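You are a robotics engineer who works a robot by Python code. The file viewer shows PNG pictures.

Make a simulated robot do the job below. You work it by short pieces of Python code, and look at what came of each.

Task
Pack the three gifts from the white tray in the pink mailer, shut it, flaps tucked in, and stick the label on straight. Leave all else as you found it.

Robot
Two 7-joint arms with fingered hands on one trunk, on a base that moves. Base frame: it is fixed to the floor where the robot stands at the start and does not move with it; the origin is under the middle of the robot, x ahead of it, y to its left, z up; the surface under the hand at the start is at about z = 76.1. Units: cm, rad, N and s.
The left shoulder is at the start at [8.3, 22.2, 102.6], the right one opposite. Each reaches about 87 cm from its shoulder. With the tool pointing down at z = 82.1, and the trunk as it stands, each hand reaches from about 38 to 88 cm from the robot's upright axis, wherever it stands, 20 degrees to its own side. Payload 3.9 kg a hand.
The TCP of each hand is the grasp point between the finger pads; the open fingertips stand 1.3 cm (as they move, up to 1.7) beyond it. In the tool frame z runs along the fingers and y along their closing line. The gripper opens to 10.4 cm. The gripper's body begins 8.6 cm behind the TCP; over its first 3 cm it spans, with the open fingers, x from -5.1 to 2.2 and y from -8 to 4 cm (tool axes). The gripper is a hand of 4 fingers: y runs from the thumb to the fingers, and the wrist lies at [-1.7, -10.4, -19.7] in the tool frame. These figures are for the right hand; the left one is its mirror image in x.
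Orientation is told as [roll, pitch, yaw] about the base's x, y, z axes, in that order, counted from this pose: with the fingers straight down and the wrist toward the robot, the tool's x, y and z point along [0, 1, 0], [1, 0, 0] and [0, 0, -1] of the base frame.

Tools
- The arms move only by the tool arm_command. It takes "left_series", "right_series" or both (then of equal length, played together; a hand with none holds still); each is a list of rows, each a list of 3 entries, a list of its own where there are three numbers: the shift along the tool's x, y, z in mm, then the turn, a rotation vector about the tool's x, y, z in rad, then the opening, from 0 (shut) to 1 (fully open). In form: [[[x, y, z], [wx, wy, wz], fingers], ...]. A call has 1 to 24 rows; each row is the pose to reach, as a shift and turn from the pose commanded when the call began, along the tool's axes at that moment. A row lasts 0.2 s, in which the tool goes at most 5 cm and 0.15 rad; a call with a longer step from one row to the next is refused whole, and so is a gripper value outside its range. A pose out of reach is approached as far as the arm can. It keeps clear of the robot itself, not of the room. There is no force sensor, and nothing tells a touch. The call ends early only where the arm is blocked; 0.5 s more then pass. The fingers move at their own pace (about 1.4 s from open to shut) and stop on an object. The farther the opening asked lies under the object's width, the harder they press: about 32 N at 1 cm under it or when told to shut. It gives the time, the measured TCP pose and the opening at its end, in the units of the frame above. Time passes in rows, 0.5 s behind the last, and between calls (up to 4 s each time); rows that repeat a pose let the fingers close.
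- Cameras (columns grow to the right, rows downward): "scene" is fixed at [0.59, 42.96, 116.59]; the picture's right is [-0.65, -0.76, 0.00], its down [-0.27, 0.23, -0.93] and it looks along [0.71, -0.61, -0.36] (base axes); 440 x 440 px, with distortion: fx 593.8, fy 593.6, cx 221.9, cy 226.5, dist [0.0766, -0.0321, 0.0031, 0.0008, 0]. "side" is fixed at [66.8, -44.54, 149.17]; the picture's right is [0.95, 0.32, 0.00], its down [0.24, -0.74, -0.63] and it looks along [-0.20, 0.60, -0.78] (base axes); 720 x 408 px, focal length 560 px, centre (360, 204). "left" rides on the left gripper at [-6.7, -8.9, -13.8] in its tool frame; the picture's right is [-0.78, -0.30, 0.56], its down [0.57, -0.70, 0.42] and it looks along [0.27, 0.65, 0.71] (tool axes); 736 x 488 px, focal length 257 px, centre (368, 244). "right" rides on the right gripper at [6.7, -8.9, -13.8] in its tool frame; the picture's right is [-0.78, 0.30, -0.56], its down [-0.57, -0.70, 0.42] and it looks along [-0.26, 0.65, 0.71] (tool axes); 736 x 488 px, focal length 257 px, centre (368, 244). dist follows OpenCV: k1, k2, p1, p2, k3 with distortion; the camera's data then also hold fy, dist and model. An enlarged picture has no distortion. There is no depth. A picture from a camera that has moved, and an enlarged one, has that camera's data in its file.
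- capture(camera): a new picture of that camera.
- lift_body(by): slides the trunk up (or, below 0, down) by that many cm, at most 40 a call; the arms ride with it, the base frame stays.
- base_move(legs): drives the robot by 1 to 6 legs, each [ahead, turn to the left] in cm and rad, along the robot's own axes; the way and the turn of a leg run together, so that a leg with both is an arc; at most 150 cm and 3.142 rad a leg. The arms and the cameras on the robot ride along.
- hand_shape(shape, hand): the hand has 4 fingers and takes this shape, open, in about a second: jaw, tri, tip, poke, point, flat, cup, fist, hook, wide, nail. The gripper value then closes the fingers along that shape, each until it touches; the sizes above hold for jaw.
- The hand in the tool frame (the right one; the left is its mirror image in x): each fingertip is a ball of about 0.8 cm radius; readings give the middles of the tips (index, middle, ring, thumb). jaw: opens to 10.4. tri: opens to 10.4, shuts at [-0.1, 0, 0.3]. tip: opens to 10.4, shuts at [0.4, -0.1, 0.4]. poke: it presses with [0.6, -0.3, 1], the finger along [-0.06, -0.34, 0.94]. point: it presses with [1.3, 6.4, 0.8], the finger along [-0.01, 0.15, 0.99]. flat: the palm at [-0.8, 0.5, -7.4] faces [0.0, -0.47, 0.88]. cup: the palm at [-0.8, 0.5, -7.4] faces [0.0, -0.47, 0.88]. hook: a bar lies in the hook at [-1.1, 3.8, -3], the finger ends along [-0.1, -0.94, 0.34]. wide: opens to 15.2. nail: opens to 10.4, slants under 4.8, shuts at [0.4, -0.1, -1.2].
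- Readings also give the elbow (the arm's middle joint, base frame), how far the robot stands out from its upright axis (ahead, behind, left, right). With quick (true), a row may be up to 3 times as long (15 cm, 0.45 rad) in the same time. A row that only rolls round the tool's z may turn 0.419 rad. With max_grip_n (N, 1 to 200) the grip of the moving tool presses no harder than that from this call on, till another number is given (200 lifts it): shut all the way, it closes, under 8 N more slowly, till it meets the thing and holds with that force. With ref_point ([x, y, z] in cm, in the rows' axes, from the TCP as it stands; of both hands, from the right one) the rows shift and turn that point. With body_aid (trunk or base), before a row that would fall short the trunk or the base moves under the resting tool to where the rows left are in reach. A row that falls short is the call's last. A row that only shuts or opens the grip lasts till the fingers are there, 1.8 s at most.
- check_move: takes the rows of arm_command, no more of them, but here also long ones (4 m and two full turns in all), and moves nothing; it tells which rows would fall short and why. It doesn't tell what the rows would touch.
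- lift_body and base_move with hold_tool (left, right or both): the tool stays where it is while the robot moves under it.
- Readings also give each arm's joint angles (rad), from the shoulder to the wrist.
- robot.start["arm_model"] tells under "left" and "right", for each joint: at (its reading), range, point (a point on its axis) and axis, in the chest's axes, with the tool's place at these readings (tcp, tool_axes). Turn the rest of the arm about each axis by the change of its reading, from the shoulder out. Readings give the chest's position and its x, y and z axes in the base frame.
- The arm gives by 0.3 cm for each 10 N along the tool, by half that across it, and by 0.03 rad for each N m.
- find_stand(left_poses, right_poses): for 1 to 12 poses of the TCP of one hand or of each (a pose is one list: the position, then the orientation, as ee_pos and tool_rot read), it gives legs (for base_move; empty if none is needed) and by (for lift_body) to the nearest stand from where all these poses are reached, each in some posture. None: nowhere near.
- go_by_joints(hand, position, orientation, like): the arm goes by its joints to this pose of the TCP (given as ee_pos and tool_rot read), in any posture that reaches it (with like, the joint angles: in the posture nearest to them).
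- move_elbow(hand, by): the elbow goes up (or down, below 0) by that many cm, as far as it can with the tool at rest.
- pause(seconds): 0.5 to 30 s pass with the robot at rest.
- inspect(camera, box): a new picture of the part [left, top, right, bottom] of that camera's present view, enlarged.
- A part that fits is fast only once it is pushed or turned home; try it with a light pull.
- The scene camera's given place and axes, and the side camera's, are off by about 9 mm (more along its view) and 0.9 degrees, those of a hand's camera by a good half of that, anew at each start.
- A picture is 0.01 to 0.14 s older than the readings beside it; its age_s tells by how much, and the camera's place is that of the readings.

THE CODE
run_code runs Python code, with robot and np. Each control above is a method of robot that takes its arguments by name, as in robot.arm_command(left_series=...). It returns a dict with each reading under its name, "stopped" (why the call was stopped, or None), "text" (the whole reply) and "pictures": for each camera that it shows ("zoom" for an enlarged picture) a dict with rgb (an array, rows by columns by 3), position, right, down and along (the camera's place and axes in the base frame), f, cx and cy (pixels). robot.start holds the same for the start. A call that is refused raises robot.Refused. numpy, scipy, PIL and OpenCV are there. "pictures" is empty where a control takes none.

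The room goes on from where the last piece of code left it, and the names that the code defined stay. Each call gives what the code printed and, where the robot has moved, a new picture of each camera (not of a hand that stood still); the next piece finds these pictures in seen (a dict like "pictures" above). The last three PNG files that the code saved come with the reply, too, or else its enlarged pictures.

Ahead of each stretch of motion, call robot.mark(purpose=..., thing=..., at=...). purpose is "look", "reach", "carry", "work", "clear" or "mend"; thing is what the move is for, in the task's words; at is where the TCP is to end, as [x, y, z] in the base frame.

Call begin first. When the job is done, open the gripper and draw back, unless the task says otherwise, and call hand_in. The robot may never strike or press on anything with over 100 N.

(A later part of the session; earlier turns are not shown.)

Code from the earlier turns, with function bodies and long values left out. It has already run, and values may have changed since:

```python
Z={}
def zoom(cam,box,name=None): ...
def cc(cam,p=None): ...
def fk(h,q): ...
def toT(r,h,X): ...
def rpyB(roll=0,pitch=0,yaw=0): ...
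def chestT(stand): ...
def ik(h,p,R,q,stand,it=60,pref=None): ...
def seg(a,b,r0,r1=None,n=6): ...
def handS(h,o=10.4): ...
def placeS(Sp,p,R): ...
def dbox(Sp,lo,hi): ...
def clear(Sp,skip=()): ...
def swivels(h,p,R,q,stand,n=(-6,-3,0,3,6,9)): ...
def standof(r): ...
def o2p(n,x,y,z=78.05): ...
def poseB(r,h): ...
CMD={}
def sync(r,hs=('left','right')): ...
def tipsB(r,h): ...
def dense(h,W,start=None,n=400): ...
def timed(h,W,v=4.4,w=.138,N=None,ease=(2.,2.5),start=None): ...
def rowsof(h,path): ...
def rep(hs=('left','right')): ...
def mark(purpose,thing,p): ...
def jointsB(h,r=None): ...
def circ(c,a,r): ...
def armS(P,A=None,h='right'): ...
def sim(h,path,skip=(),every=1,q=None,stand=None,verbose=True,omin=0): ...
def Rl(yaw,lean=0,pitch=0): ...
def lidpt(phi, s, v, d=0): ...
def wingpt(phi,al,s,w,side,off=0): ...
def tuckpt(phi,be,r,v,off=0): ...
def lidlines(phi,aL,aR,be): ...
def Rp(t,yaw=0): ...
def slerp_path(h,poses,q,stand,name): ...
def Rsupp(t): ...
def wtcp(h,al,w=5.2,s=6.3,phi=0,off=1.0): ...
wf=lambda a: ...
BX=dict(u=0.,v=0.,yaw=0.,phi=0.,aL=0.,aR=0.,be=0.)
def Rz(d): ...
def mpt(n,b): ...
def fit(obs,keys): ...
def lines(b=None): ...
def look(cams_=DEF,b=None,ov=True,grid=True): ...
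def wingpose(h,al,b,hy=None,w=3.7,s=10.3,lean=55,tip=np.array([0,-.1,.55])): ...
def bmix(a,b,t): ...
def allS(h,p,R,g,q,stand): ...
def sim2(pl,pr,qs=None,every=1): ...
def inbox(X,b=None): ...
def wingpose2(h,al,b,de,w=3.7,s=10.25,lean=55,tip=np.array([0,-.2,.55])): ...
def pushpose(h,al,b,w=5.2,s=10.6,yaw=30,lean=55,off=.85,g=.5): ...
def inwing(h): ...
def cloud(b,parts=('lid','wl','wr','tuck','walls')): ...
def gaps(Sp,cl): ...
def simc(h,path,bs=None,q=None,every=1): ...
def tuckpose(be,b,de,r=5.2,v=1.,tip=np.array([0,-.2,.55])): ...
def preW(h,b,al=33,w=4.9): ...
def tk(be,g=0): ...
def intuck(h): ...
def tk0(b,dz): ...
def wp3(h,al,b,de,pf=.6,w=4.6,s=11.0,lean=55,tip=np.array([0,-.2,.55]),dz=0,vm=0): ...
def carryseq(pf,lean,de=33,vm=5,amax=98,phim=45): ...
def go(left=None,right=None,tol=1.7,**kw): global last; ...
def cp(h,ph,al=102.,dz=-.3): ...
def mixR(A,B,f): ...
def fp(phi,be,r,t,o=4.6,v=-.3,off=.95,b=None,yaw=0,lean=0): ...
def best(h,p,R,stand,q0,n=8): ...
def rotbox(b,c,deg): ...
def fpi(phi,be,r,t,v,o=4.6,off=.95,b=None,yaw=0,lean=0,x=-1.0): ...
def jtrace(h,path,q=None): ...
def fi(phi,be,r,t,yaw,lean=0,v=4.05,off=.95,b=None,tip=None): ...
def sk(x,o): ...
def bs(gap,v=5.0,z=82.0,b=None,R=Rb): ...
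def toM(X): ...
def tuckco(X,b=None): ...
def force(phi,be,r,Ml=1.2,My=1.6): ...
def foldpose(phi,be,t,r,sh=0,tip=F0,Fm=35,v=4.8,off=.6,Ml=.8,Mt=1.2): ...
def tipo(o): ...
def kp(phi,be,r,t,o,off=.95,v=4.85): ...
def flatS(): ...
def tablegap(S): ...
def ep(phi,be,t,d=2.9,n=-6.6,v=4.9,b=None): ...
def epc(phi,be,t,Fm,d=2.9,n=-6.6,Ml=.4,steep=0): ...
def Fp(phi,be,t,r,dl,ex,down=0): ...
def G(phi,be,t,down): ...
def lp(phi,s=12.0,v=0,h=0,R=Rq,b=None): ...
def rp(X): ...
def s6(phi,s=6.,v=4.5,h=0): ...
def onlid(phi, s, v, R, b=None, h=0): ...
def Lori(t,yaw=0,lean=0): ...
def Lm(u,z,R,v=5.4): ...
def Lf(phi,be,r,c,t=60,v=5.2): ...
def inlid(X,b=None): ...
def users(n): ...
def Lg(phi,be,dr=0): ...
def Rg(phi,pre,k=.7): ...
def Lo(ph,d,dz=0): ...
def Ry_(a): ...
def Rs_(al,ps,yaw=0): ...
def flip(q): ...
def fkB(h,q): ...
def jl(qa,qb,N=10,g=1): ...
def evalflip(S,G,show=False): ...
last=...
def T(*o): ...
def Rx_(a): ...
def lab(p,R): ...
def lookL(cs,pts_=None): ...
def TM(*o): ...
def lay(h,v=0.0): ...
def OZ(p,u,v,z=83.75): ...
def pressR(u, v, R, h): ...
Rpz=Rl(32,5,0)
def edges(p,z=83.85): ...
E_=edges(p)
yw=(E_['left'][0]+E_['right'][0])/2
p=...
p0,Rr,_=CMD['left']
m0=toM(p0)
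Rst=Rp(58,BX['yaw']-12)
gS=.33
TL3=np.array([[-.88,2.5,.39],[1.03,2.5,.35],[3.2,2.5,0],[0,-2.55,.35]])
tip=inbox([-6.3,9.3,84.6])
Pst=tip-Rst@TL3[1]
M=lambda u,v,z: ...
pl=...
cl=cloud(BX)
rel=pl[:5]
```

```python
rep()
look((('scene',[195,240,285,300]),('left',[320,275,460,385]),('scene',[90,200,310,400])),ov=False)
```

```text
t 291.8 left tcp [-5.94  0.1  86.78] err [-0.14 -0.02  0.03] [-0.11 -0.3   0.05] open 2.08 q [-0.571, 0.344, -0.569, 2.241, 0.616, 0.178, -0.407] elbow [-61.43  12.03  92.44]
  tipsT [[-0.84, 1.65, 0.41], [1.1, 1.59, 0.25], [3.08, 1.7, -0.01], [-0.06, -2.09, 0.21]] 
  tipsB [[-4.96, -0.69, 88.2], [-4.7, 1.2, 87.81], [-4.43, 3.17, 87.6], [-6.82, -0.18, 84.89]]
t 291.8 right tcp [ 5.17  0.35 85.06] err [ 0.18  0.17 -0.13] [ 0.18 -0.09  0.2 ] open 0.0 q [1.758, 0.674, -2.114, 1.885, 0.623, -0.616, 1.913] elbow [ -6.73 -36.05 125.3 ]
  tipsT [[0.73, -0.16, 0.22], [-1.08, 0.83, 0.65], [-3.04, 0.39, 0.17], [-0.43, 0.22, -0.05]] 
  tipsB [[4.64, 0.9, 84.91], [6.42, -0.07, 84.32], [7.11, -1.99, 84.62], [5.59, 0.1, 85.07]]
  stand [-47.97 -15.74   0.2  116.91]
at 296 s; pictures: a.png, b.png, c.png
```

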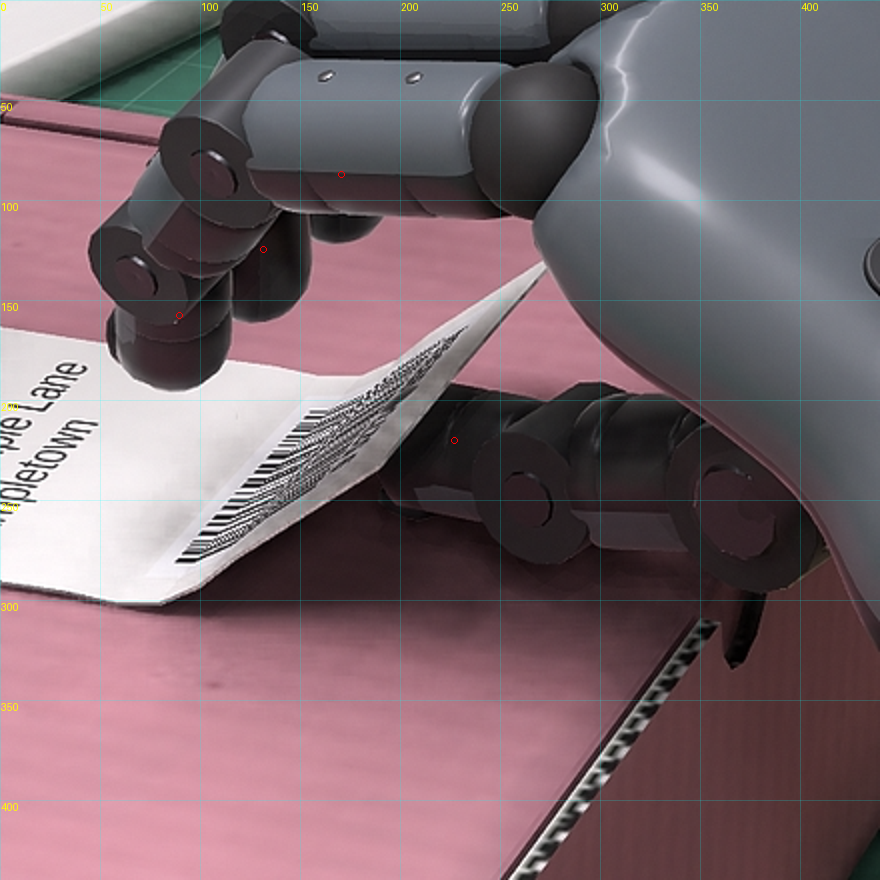

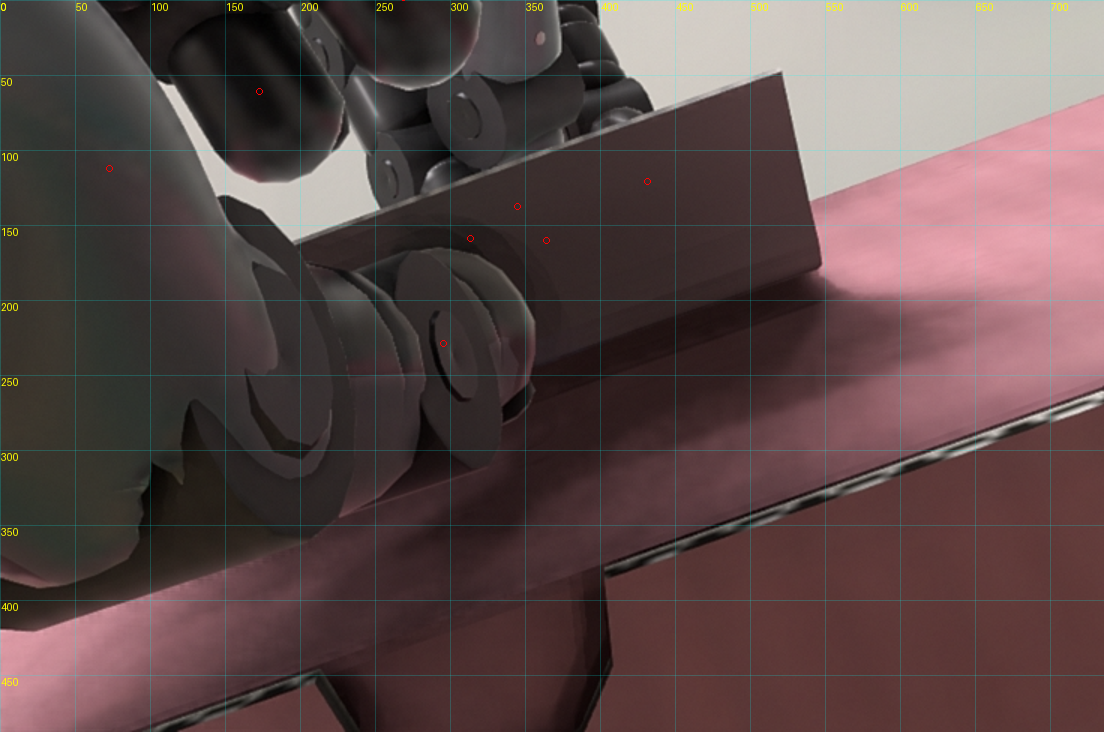

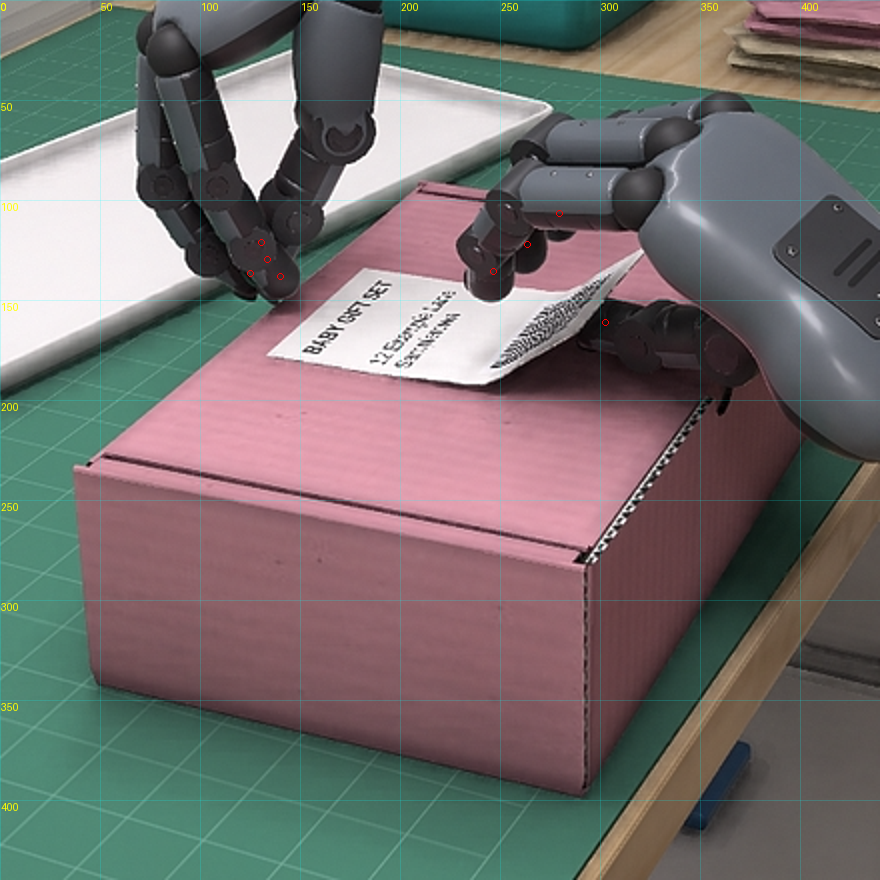

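```python
S_=Z['Lscene'];RF=cc('right',robot.capture(camera='right')['pictures']['right'])
fit([(S_,'BLt',37,233),(S_,'FLt',293.5,283),(S_,'FLb',293,397),(S_,'BLb',48,342),(S_,'BRt',210,91)],['u','v','yaw'])
print(toM(tipsB(last,'left')),toM(tipsB(last,'right')))
lookL((('right',None),('left',None)));print(edges(Z['Lright'],83.78))
for u in(4,3,2.3):
    c=pressR(u,0,Rpz,0);print(u,end=' ');sim2([tuple(CMD['left'])],[c])
```

```text
{'u': -2.7, 'v': 0.01, 'yaw': 3.2, 'phi': 90, 'aL': 92, 'aR': 92, 'be': 90, 'pitch': 0} res [ 0.1   0.05 -0.02  0.03 -0.01  0.02 -0.04 -0.08 -0.03  0.  ]
[[-2.3  -0.57 88.2 ]
 [-1.93  1.3  87.81]
 [-1.55  3.25 87.6 ]
 [-4.13  0.04 84.89]] [[ 7.38  0.47 84.91]
 [ 9.1  -0.59 84.32]
 [ 9.68 -2.55 84.62]
 [ 8.28 -0.37 85.07]]
{'left': (np.float64(0.6), np.float64(3.84), np.float64(0.006)), 'right': (np.float64(0.65), np.float64(-3.65), np.float64(0.005))}
4 0 gap 2.2 [-5. -1. 88.] | L e0.0 [-0.57  0.34 -0.56  2.24  0.62  0.17 -0.4 ] [-61.  12.  93.] | R e0.0 [ 1.76  0.69 -2.1   2.02  0.56 -0.73  1.99] [ -6. -37. 125.]
3 0 gap 1.2 [-5. -1. 88.] | L e0.0 [-0.57  0.34 -0.56  2.24  0.62  0.17 -0.4 ] [-61.  12.  93.] | R e0.0 [ 1.76  0.69 -2.09  2.05  0.55 -0.75  2.01] [ -6. -37. 125.]
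2.3 0 gap 0.6 [-5. -1. 88.] | L e0.0 [-0.57  0.34 -0.56  2.24  0.62  0.17 -0.4 ] [-61.  12.  93.] | R e0.0 [ 1.75  0.7  -2.09  2.07  0.54 -0.77  2.02] [ -6. -37. 125.]
at 299 s; pictures: a.png, b.png
```

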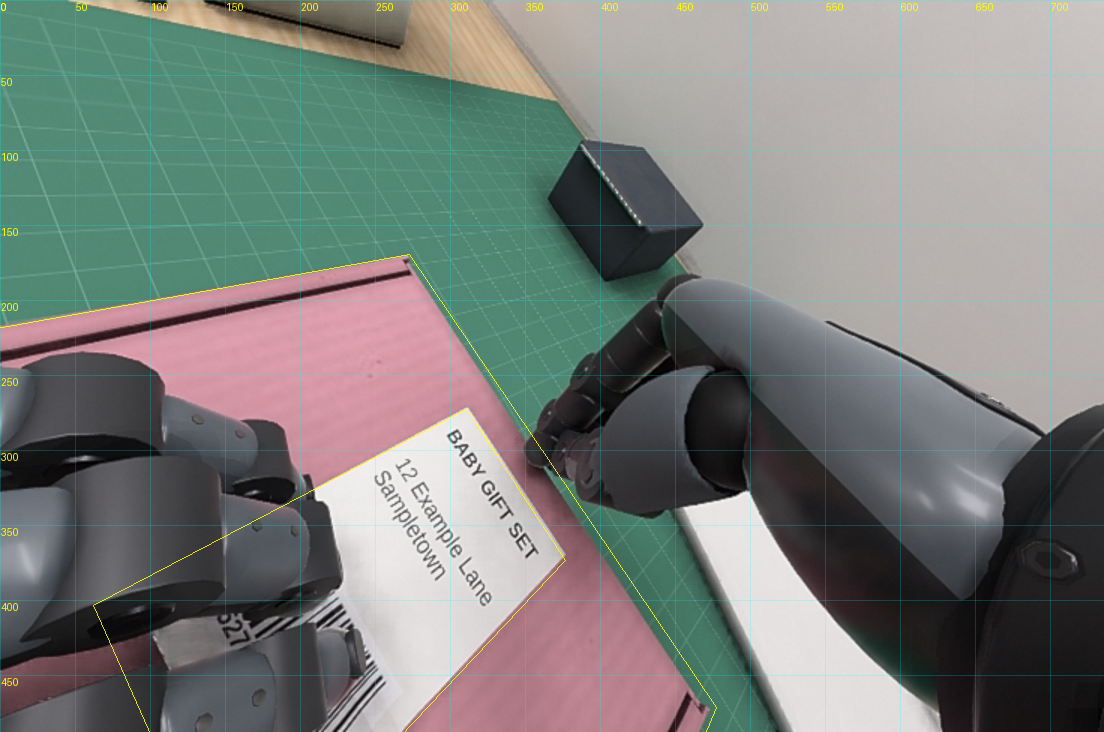

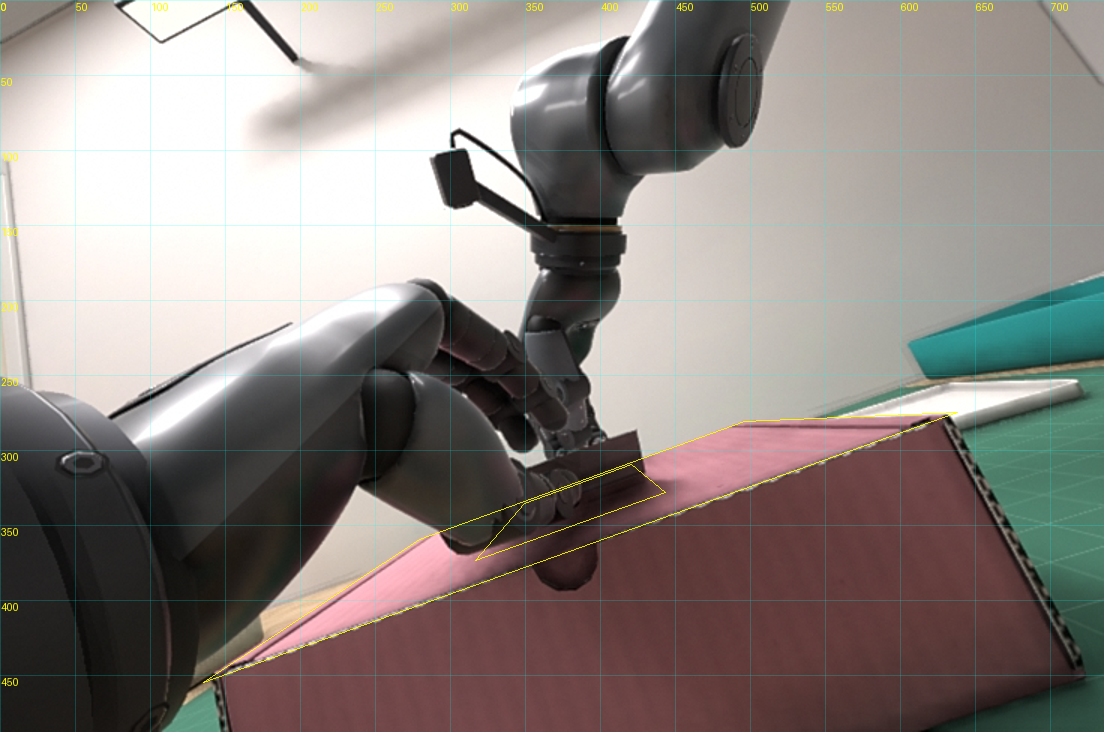

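```python
c0=CMD['right'][0]
pr=[(c0+[0,0,.6],Rpz,0),(c0+[-.6,0,1.3],Rpz,0),pressR(6.0,0,Rpz,1.3),pressR(4.5,0,Rpz,1.0),pressR(4.1,0,Rpz,.4),pressR(4.1,0,Rpz,-.1),pressR(4.1,0,Rpz,-.45)]
print([toM(c[0]).round(2).tolist() for c in pr])
mark('mend','label and mailer',pr[-1][0]);go(right=pr)
p0,Rr,g0=CMD['left'];e=Rz(BX['yaw'])@[-1,0,0.]
pl=[(p0+e*d+[0,0,dz],Rr,g0) for d,dz in((.2,.12),(.6,.2),(1.1,.2),(1.5,.2))]
mark('clear','label',pl[-1][0]);go(left=pl)
lookL((('scene',[160,225,290,310]),('scene',[90,200,310,400])))
```

```text
[[7.69, -0.26, 85.79], [7.09, -0.22, 86.49], [5.44, -0.14, 86.67], [3.94, -0.14, 86.37], [3.54, -0.14, 85.77], [3.54, -0.14, 85.27], [3.54, -0.14, 84.92]]
t 300.6 right tcp [ 1.03  0.02 85.43] err [ 0.18 -0.05  0.51] [ 0.21 -0.48  0.09] open 0.0 q [1.758, 0.691, -2.098, 2.009, 0.555, -0.719, 1.991] elbow [ -6.66 -36.74 125.09]
  tipsT [[0.63, -0.23, 0.16], [-1.14, 0.83, 0.43], [-3.04, 0.39, 0.17], [-0.42, 0.28, 0.0]] 
  tipsB [[0.49, 0.44, 85.32], [2.32, -0.47, 84.91], [2.96, -2.32, 85.0], [1.48, -0.19, 85.4]]
  stand [-48.16 -15.66   0.2  116.89]
t 302.0 left tcp [-7.16  0.04 86.87] err [ 0.14  0.   -0.08] [-0.06 -0.29  0.09] open 1.67 q [-0.607, 0.372, -0.581, 2.269, 0.606, 0.201, -0.403] elbow [-62.53  11.96  93.06]
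  tipsT [[-0.88, 1.66, 0.44], [1.1, 1.59, 0.25], [3.07, 1.61, 0.15], [0.07, -1.91, 0.37]] 
  tipsB [[-6.16, -0.8, 88.29], [-5.92, 1.13, 87.9], [-5.57, 3.04, 87.54], [-7.79, -0.16, 85.04]]
  stand [-48.12 -15.64   0.2  116.88]
at 303 s; pictures: scene, right, left, side, a.png, b.png
```

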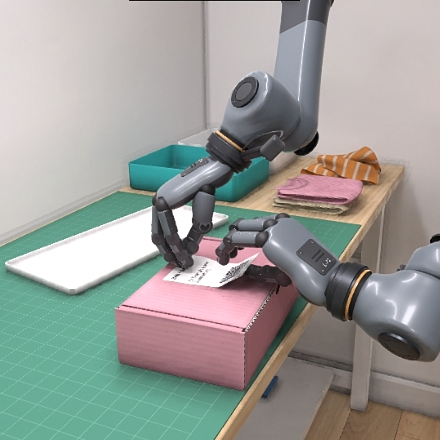

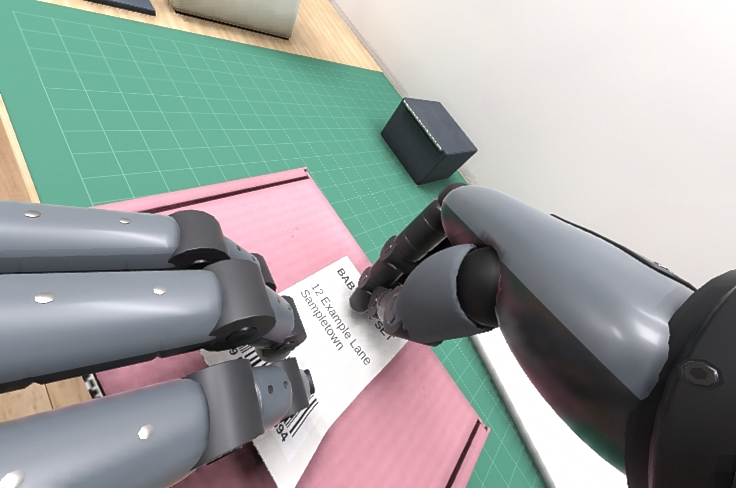

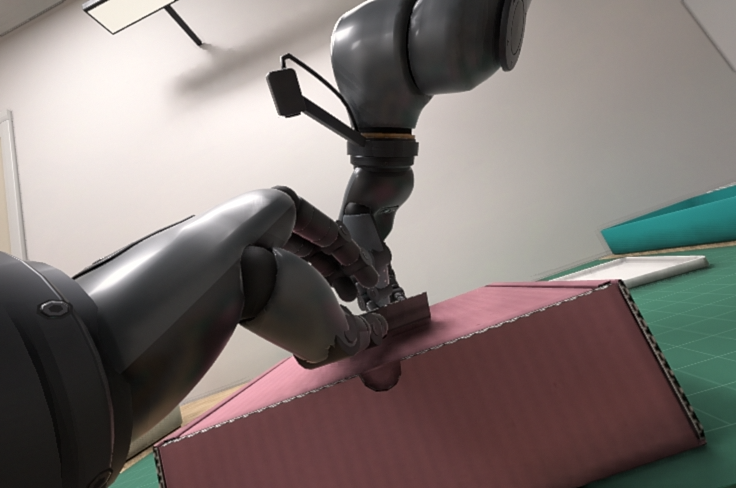

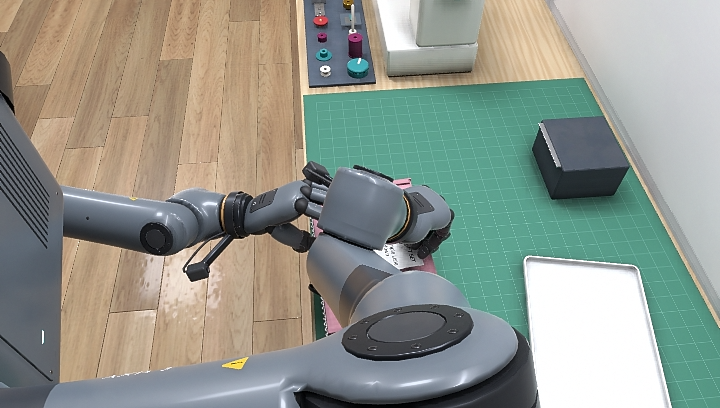

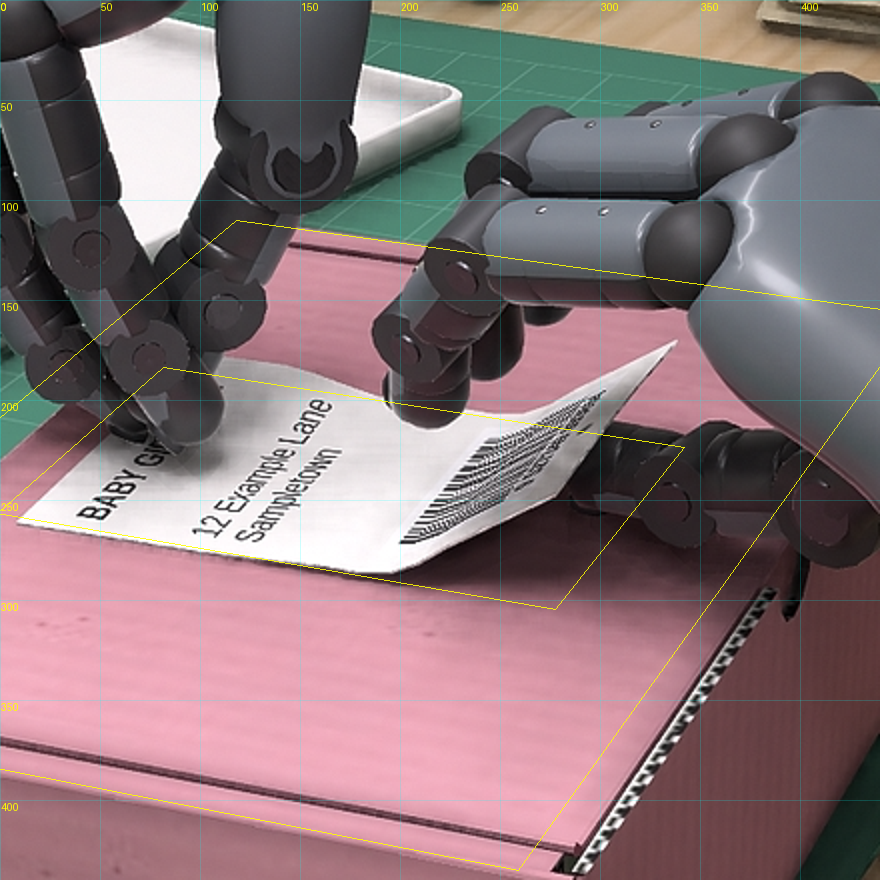

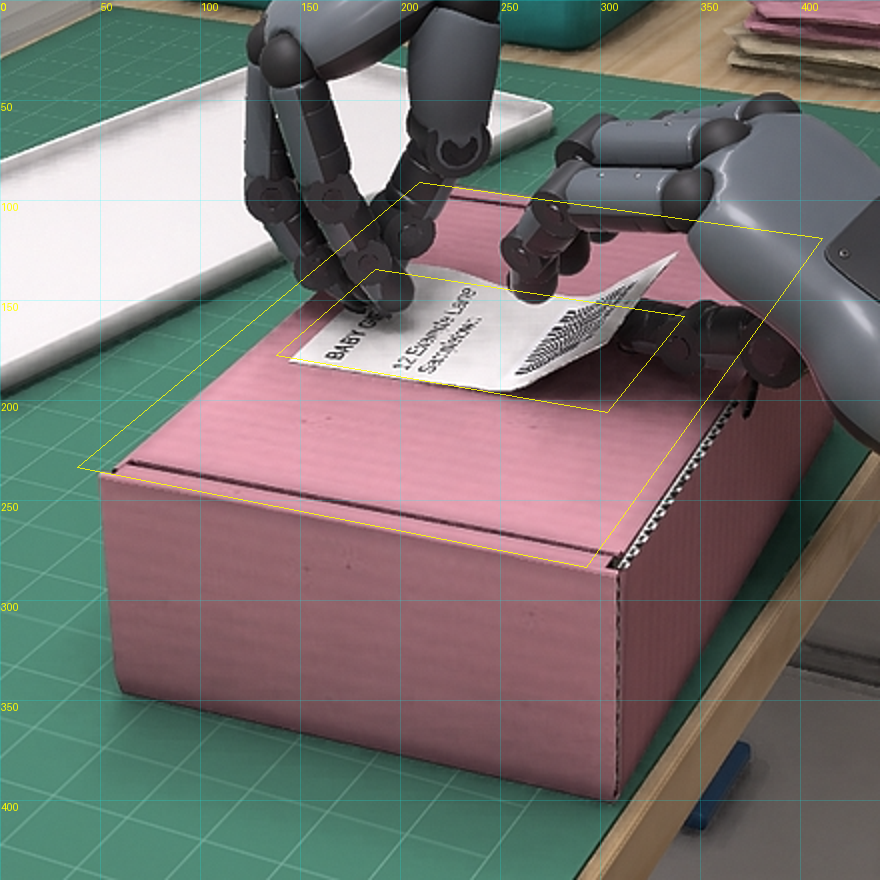

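```python
look((('scene',[222,245,282,295]),('left',[335,285,445,365]),('right',[150,330,350,488])),ov=False,grid=False)
r=robot.capture(camera='scene');print([k for k in r]);print(r['text'][:1500])
```

```text
['stopped', 'text', 'taken', 'pictures']
taken
at 306 s; pictures: a.png, b.png, c.png
```

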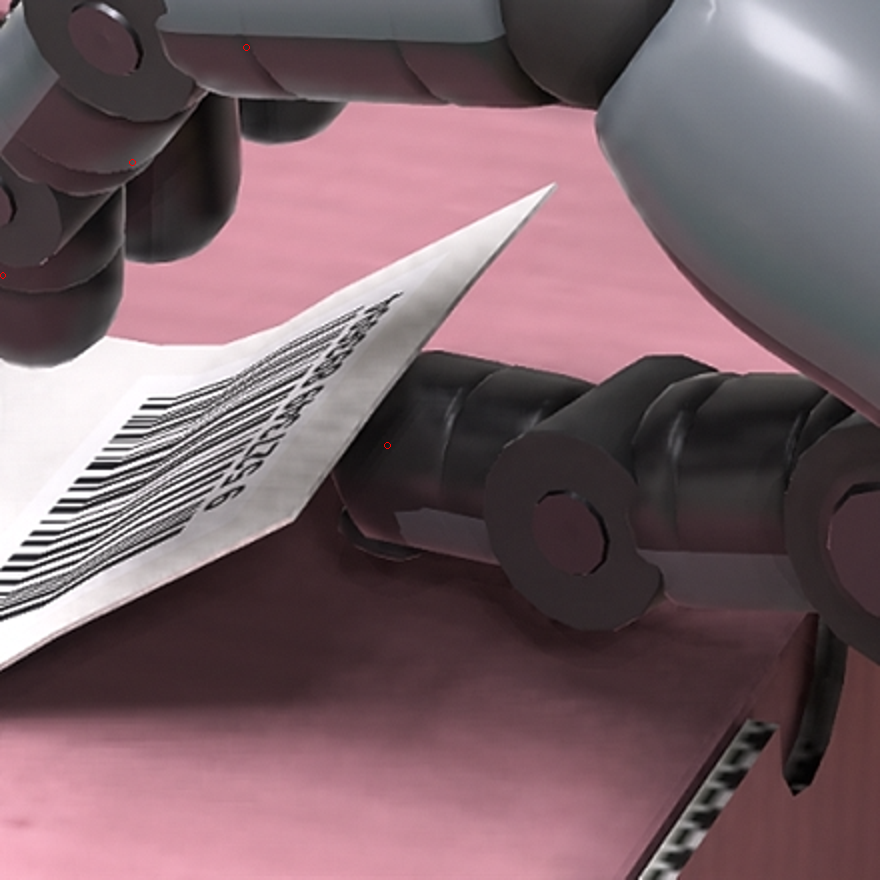

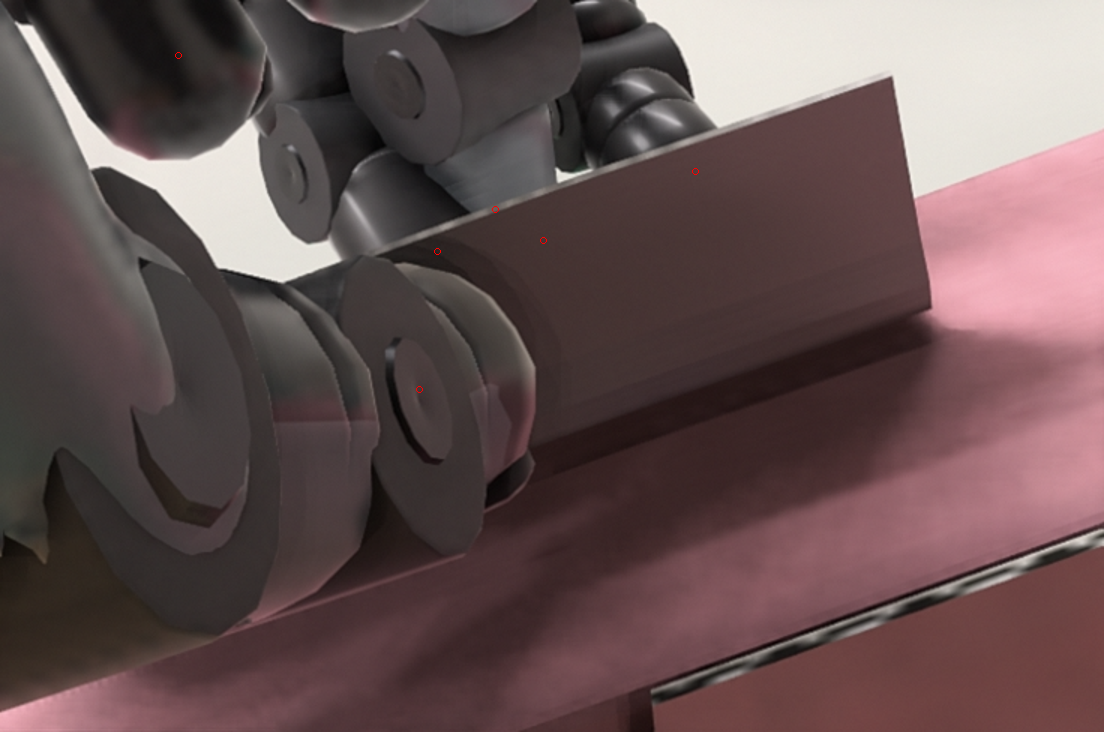

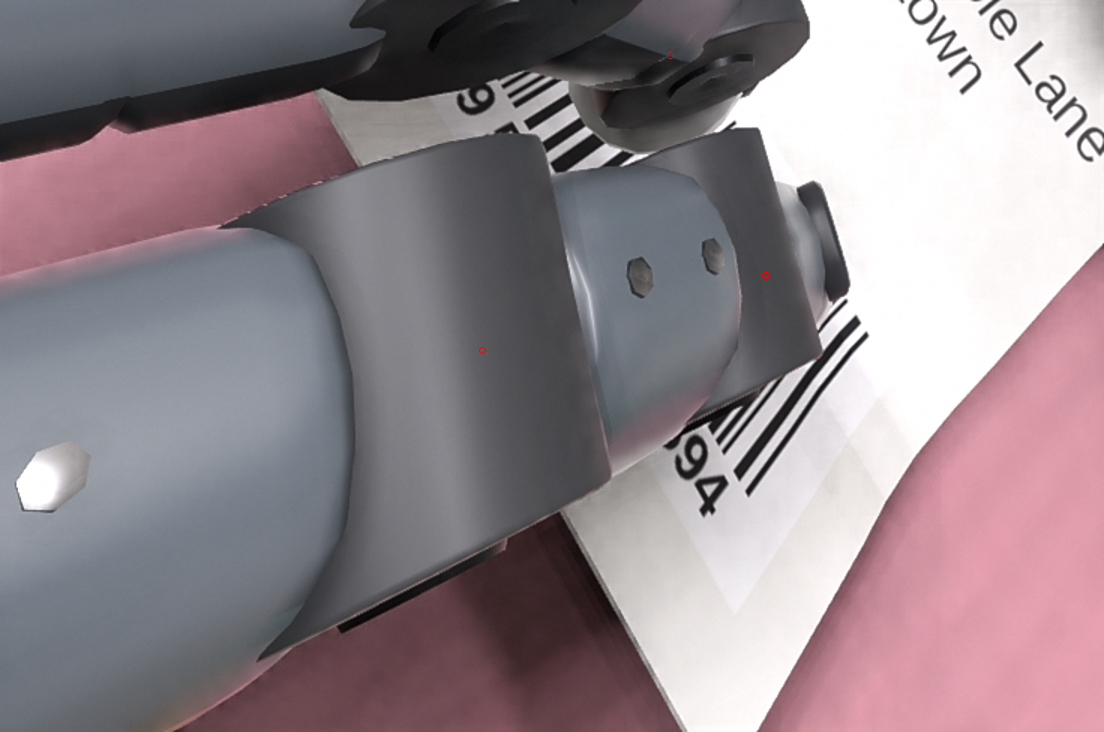

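```python
lookL((('scene',[90,200,310,400]),))
S_=Z['Lscene']
fit([(S_,'BLt',49.5,237),(S_,'FLt',310,287),(S_,'FLb',309,401),(S_,'BLb',60,346)],['u','v','yaw'])
RF=cc('right',robot.capture(camera='right')['pictures']['right'])
fit([(S_,'BLt',49.5,237),(S_,'FLt',310,287),(S_,'FLb',309,401),(S_,'BLb',60,346),(RF,'BLt',308,167),(RF,'BRt',490,428)],['u','v','yaw'])
print(toM(tipsB(last,'left')),edges(cc('right',zoom('right',[210,240,440,440])),83.78))
pL,RL_,gL=CMD['left'];e=Rz(BX['yaw'])@[-1,0,0.]
def th(g): return np.array([0,-(.85+5.15*g),np.interp(g,[0,.4,1],[.3,.36,.08])])
def opn(g,d,dz): return (pL+RL_@(th(gL)-th(g))+e*d+[0,0,dz],RL_,g)
gs=np.linspace(gL,1,11)[1:];fo=np.linspace(0,1,11)[1:]
plo=[opn(g,.45*f,min(.3,.25+.05*f)) for g,f in zip(gs,fo)]
hold=pressR(2.5,-7.6,Rpz,-.35)
print(toM(hold[0]));sim2(plo,[hold]*len(plo),every=3)
print([gaps(placeS(handS('left',c[2]*10.4),c[0],c[1]),cloud(BX,('lid',))) for c in plo[::3]])
print(robot.check_move(left_series=rowsof('left',plo))['text'])
```

```text
{'u': -3.49, 'v': 0.07, 'yaw': 3.95, 'phi': 90, 'aL': 92, 'aR': 92, 'be': 90, 'pitch': 0} res [ 0.09  0.07 -0.02 -0.02 -0.02 -0.   -0.05 -0.02]
{'u': -3.45, 'v': 0.0, 'yaw': 3.68, 'phi': 90, 'aL': 92, 'aR': 92, 'be': 90, 'pitch': 0} res [ 0.05  0.   -0.1  -0.05 -0.1  -0.04 -0.09 -0.1  -0.32 -0.01  0.15  0.05]
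[[-2.75 -0.63 88.29]
 [-2.39  1.29 87.9 ]
 [-1.91  3.17 87.54]
 [-4.34  0.12 85.04]] {'left': (np.float64(0.44), np.float64(3.79), np.float64(0.004)), 'right': (np.float64(-0.68), np.float64(-3.81), np.float64(0.012))}
[ 1.94 -7.73 85.02]
0 gap 6.7 [-6. -1. 89.] | L e0.0 [-0.61  0.36 -0.57  2.29  0.6   0.16 -0.41] [-63.  12.  93.] | R e0.0 [ 1.72  0.94 -2.19  2.21  0.36 -0.73  2.01] [ -8. -44. 126.]
3 gap 5.8 [-5. -1. 92.] | L e0.0 [-0.61  0.32 -0.56  2.31  0.6   0.11 -0.41] [-62.  11.  93.] | R e0.0 [ 1.72  0.94 -2.19  2.21  0.36 -0.73  2.01] [ -8. -44. 126.]
6 gap 4.9 [-4. -1. 94.] | L e0.0 [-0.61  0.29 -0.54  2.33  0.59  0.06 -0.42] [-62.  10.  93.] | R e0.0 [ 1.72  0.94 -2.19  2.21  0.36 -0.73  2.01] [ -8. -44. 126.]
9 gap 4.7 [-2. -1. 96.] | L e0.0 [-0.6   0.25 -0.53  2.35  0.58  0.01 -0.42] [-62.   9.  92.] | R e0.0 [ 1.72  0.94 -2.19  2.21  0.36 -0.73  2.01] [ -8. -44. 126.]
[{'lid': 1.0}, {'lid': 1.0}, {'lid': 1.0}, {'lid': 0.9}]
every row is in reach
left fingertips at the last pose, as now bent (base frame): [[54.2, -3.4, 92.2], [53.7, -1.6, 91.8], [53.2, 0.3, 91.6], [52.5, -3.6, 89.1]]
at 310 s; pictures: scene, side, a.png
```

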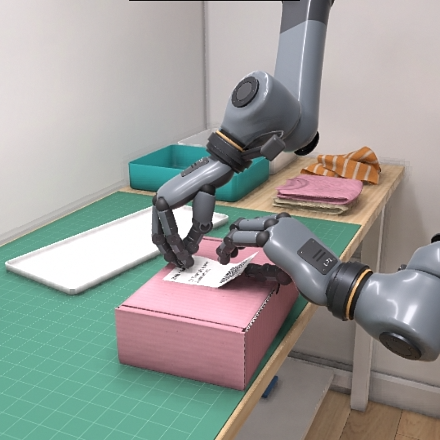

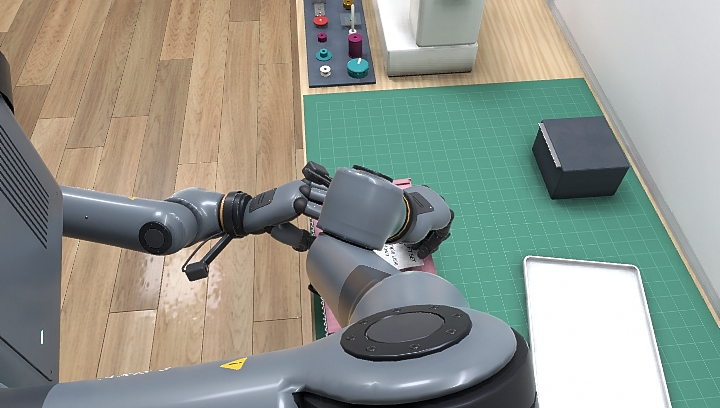

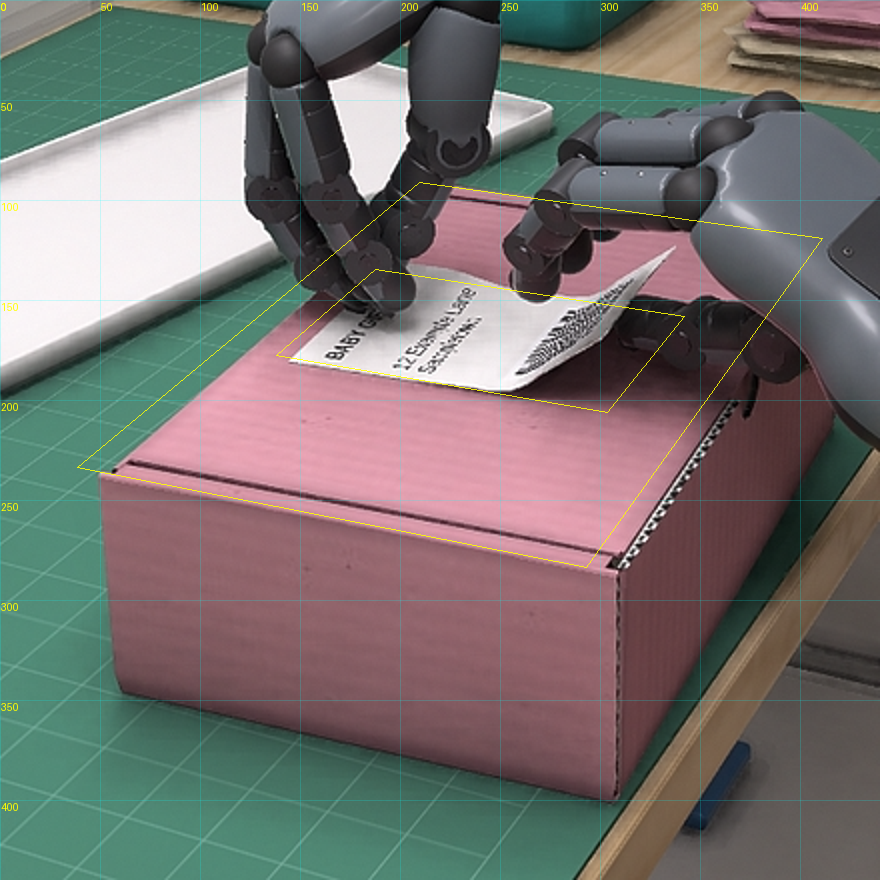

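```python
c0=CMD['right'][0]
pr=[(c0+[0,0,.7],Rpz,0),(c0+[0,-.6,1.7],Rpz,0),pressR(4.1,-3.2,Rpz,1.7),pressR(3.0,-6.1,Rpz,1.5),pressR(2.5,-7.5,Rpz,.8),pressR(2.5,-7.6,Rpz,.1),pressR(2.5,-7.6,Rpz,-.3)]
mark('mend','mailer',pr[-1][0]);go(right=pr)
mark('clear','label',plo[-1][0]);go(left=plo)
lookL((('scene',[190,225,300,305]),('left',[330,300,500,450]),('right',[100,150,400,400])))
```

```text
t 311.8 right tcp [-0.86 -7.65 85.36] err [ 0.16 -0.06  0.29] [ 0.23 -0.4   0.2 ] open 0.0 q [1.723, 0.935, -2.19, 2.21, 0.349, -0.721, 2.011] elbow [ -7.8  -43.99 126.01]
  tipsT [[0.63, -0.22, 0.06], [-1.09, 0.82, 0.63], [-3.04, 0.39, 0.17], [-0.44, 0.37, -0.15]] 
  tipsB [[-1.39, -7.23, 85.35], [0.38, -8.08, 84.64], [1.07, -9.99, 84.93], [-0.31, -7.84, 85.47]]
  stand [-48.16 -15.72   0.2  117.26]
t 314.9 left tcp [-5.32  0.18 90.78] err [ 0.08 -0.08 -0.04] [-0.12 -0.25  0.17] open 10.17 q [-0.595, 0.26, -0.536, 2.339, 0.579, 0.031, -0.412] elbow [-61.73   9.32  92.49]
  tipsT [[-1.31, 5.92, 0.31], [1.13, 6.06, 0.36], [3.44, 5.94, 0.03], [-0.05, -5.99, 0.08]] 
  tipsB [[-2.39, -0.69, 96.03], [-1.75, 1.63, 95.61], [-1.58, 3.92, 95.16], [-8.24, -0.37, 85.58]]
  stand [-48.15 -15.72   0.2  117.25]
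at 316 s; pictures: scene, right, left, side, a.png, b.png, c.png
```

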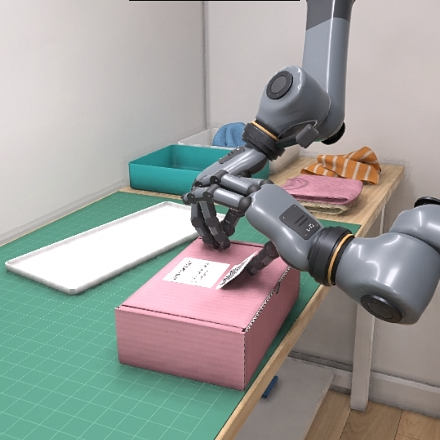

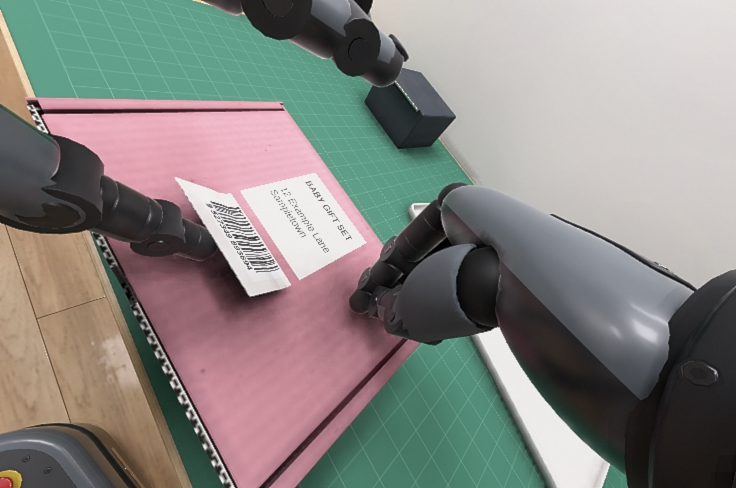

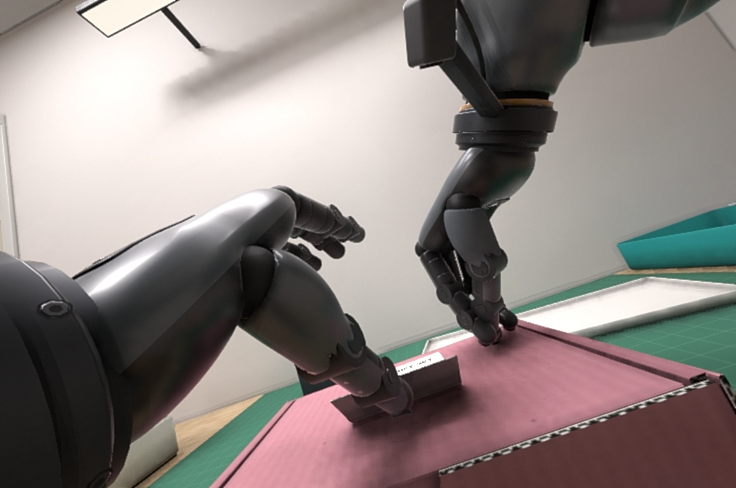

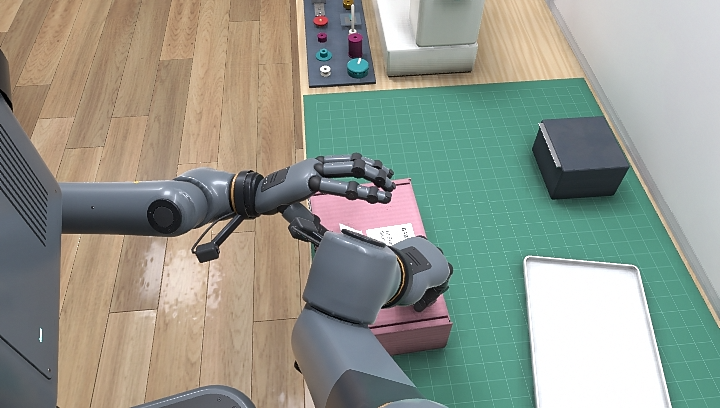

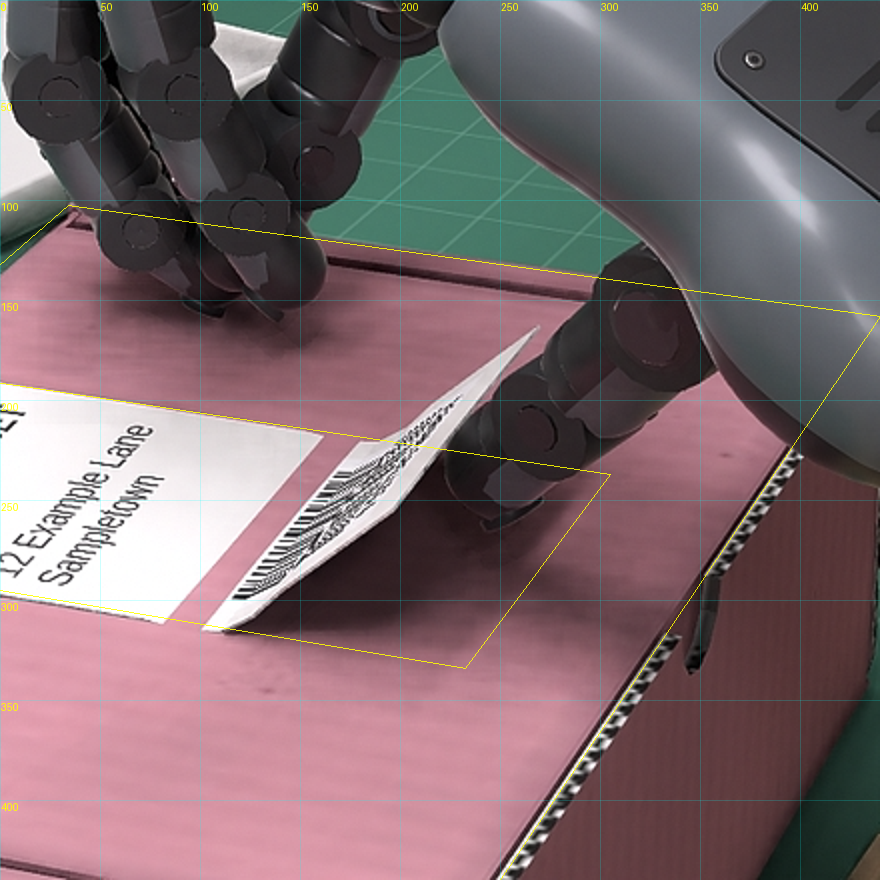

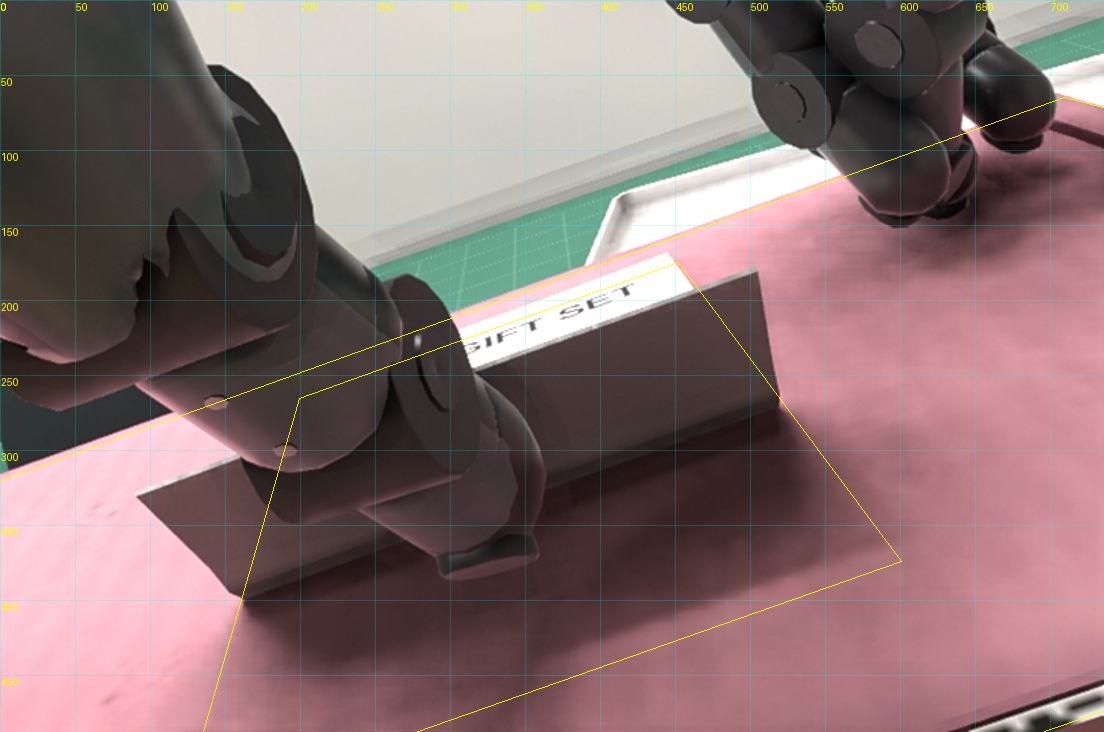

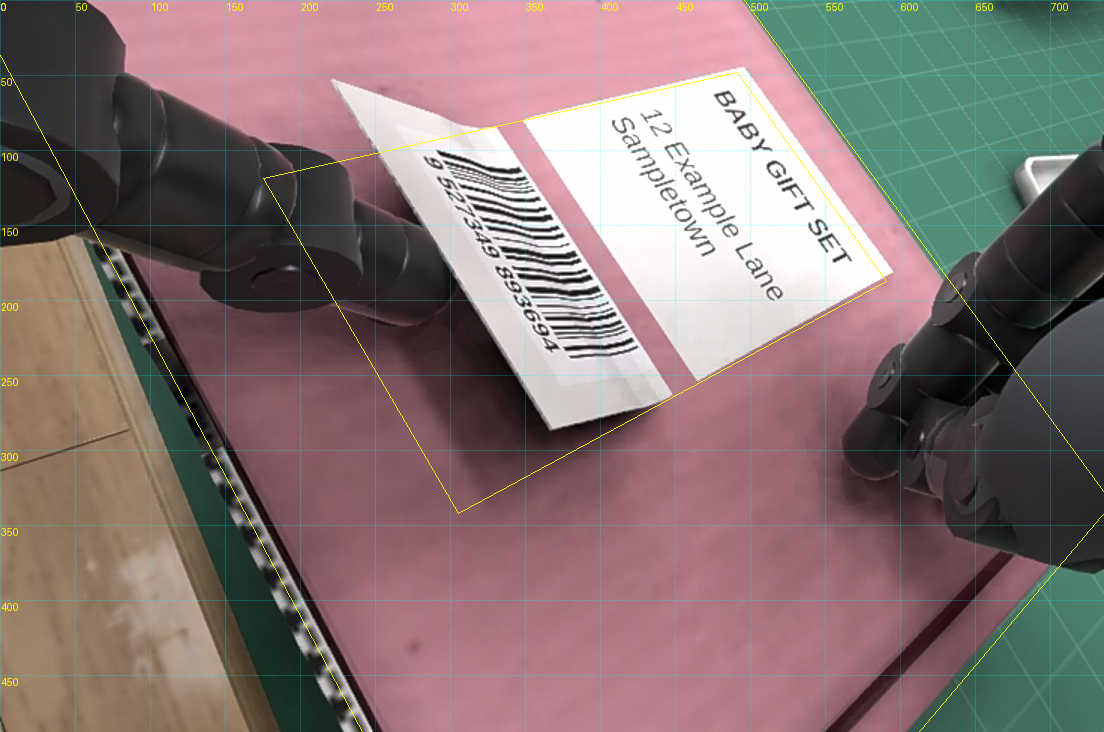

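```python
S_,L_,R_=Z['Lscene'],Z['Lleft'],Z['Lright']
NL=TM((S_,196,256),(L_,91,330),(R_,221,53));NR=TM((S_,269,163),(L_,505,181),(R_,367,286))
for n,(u,v) in dict(FL=(495,45),FR=(595,181),aL=(349,81),aR=(463,254),bL=(331,85),bR=(447,263),kL=(312,83)).items(): print(n,OZ(R_,u,v,83.75))
look((('scene',[200,268,245,298]),('right',[255,250,325,305]),('right',[205,170,275,220])),ov=False,grid=False)
```

```text
[-4.29  3.77 86.19] [0.08, 0.05, 0.04]
[-4.23 -3.76 86.22] [0.02, 0.02, 0.02]
FL [ 6.08  3.89 83.75]
FR [ 6.19 -3.64 83.75]
aL [-0.52  3.73 83.75]
aR [-0.5  -3.72 83.75]
bL [-1.15  3.74 83.75]
bR [-1.13 -3.73 83.75]
kL [-1.67  3.98 83.75]
at 319 s; pictures: a.png, b.png, c.png
```

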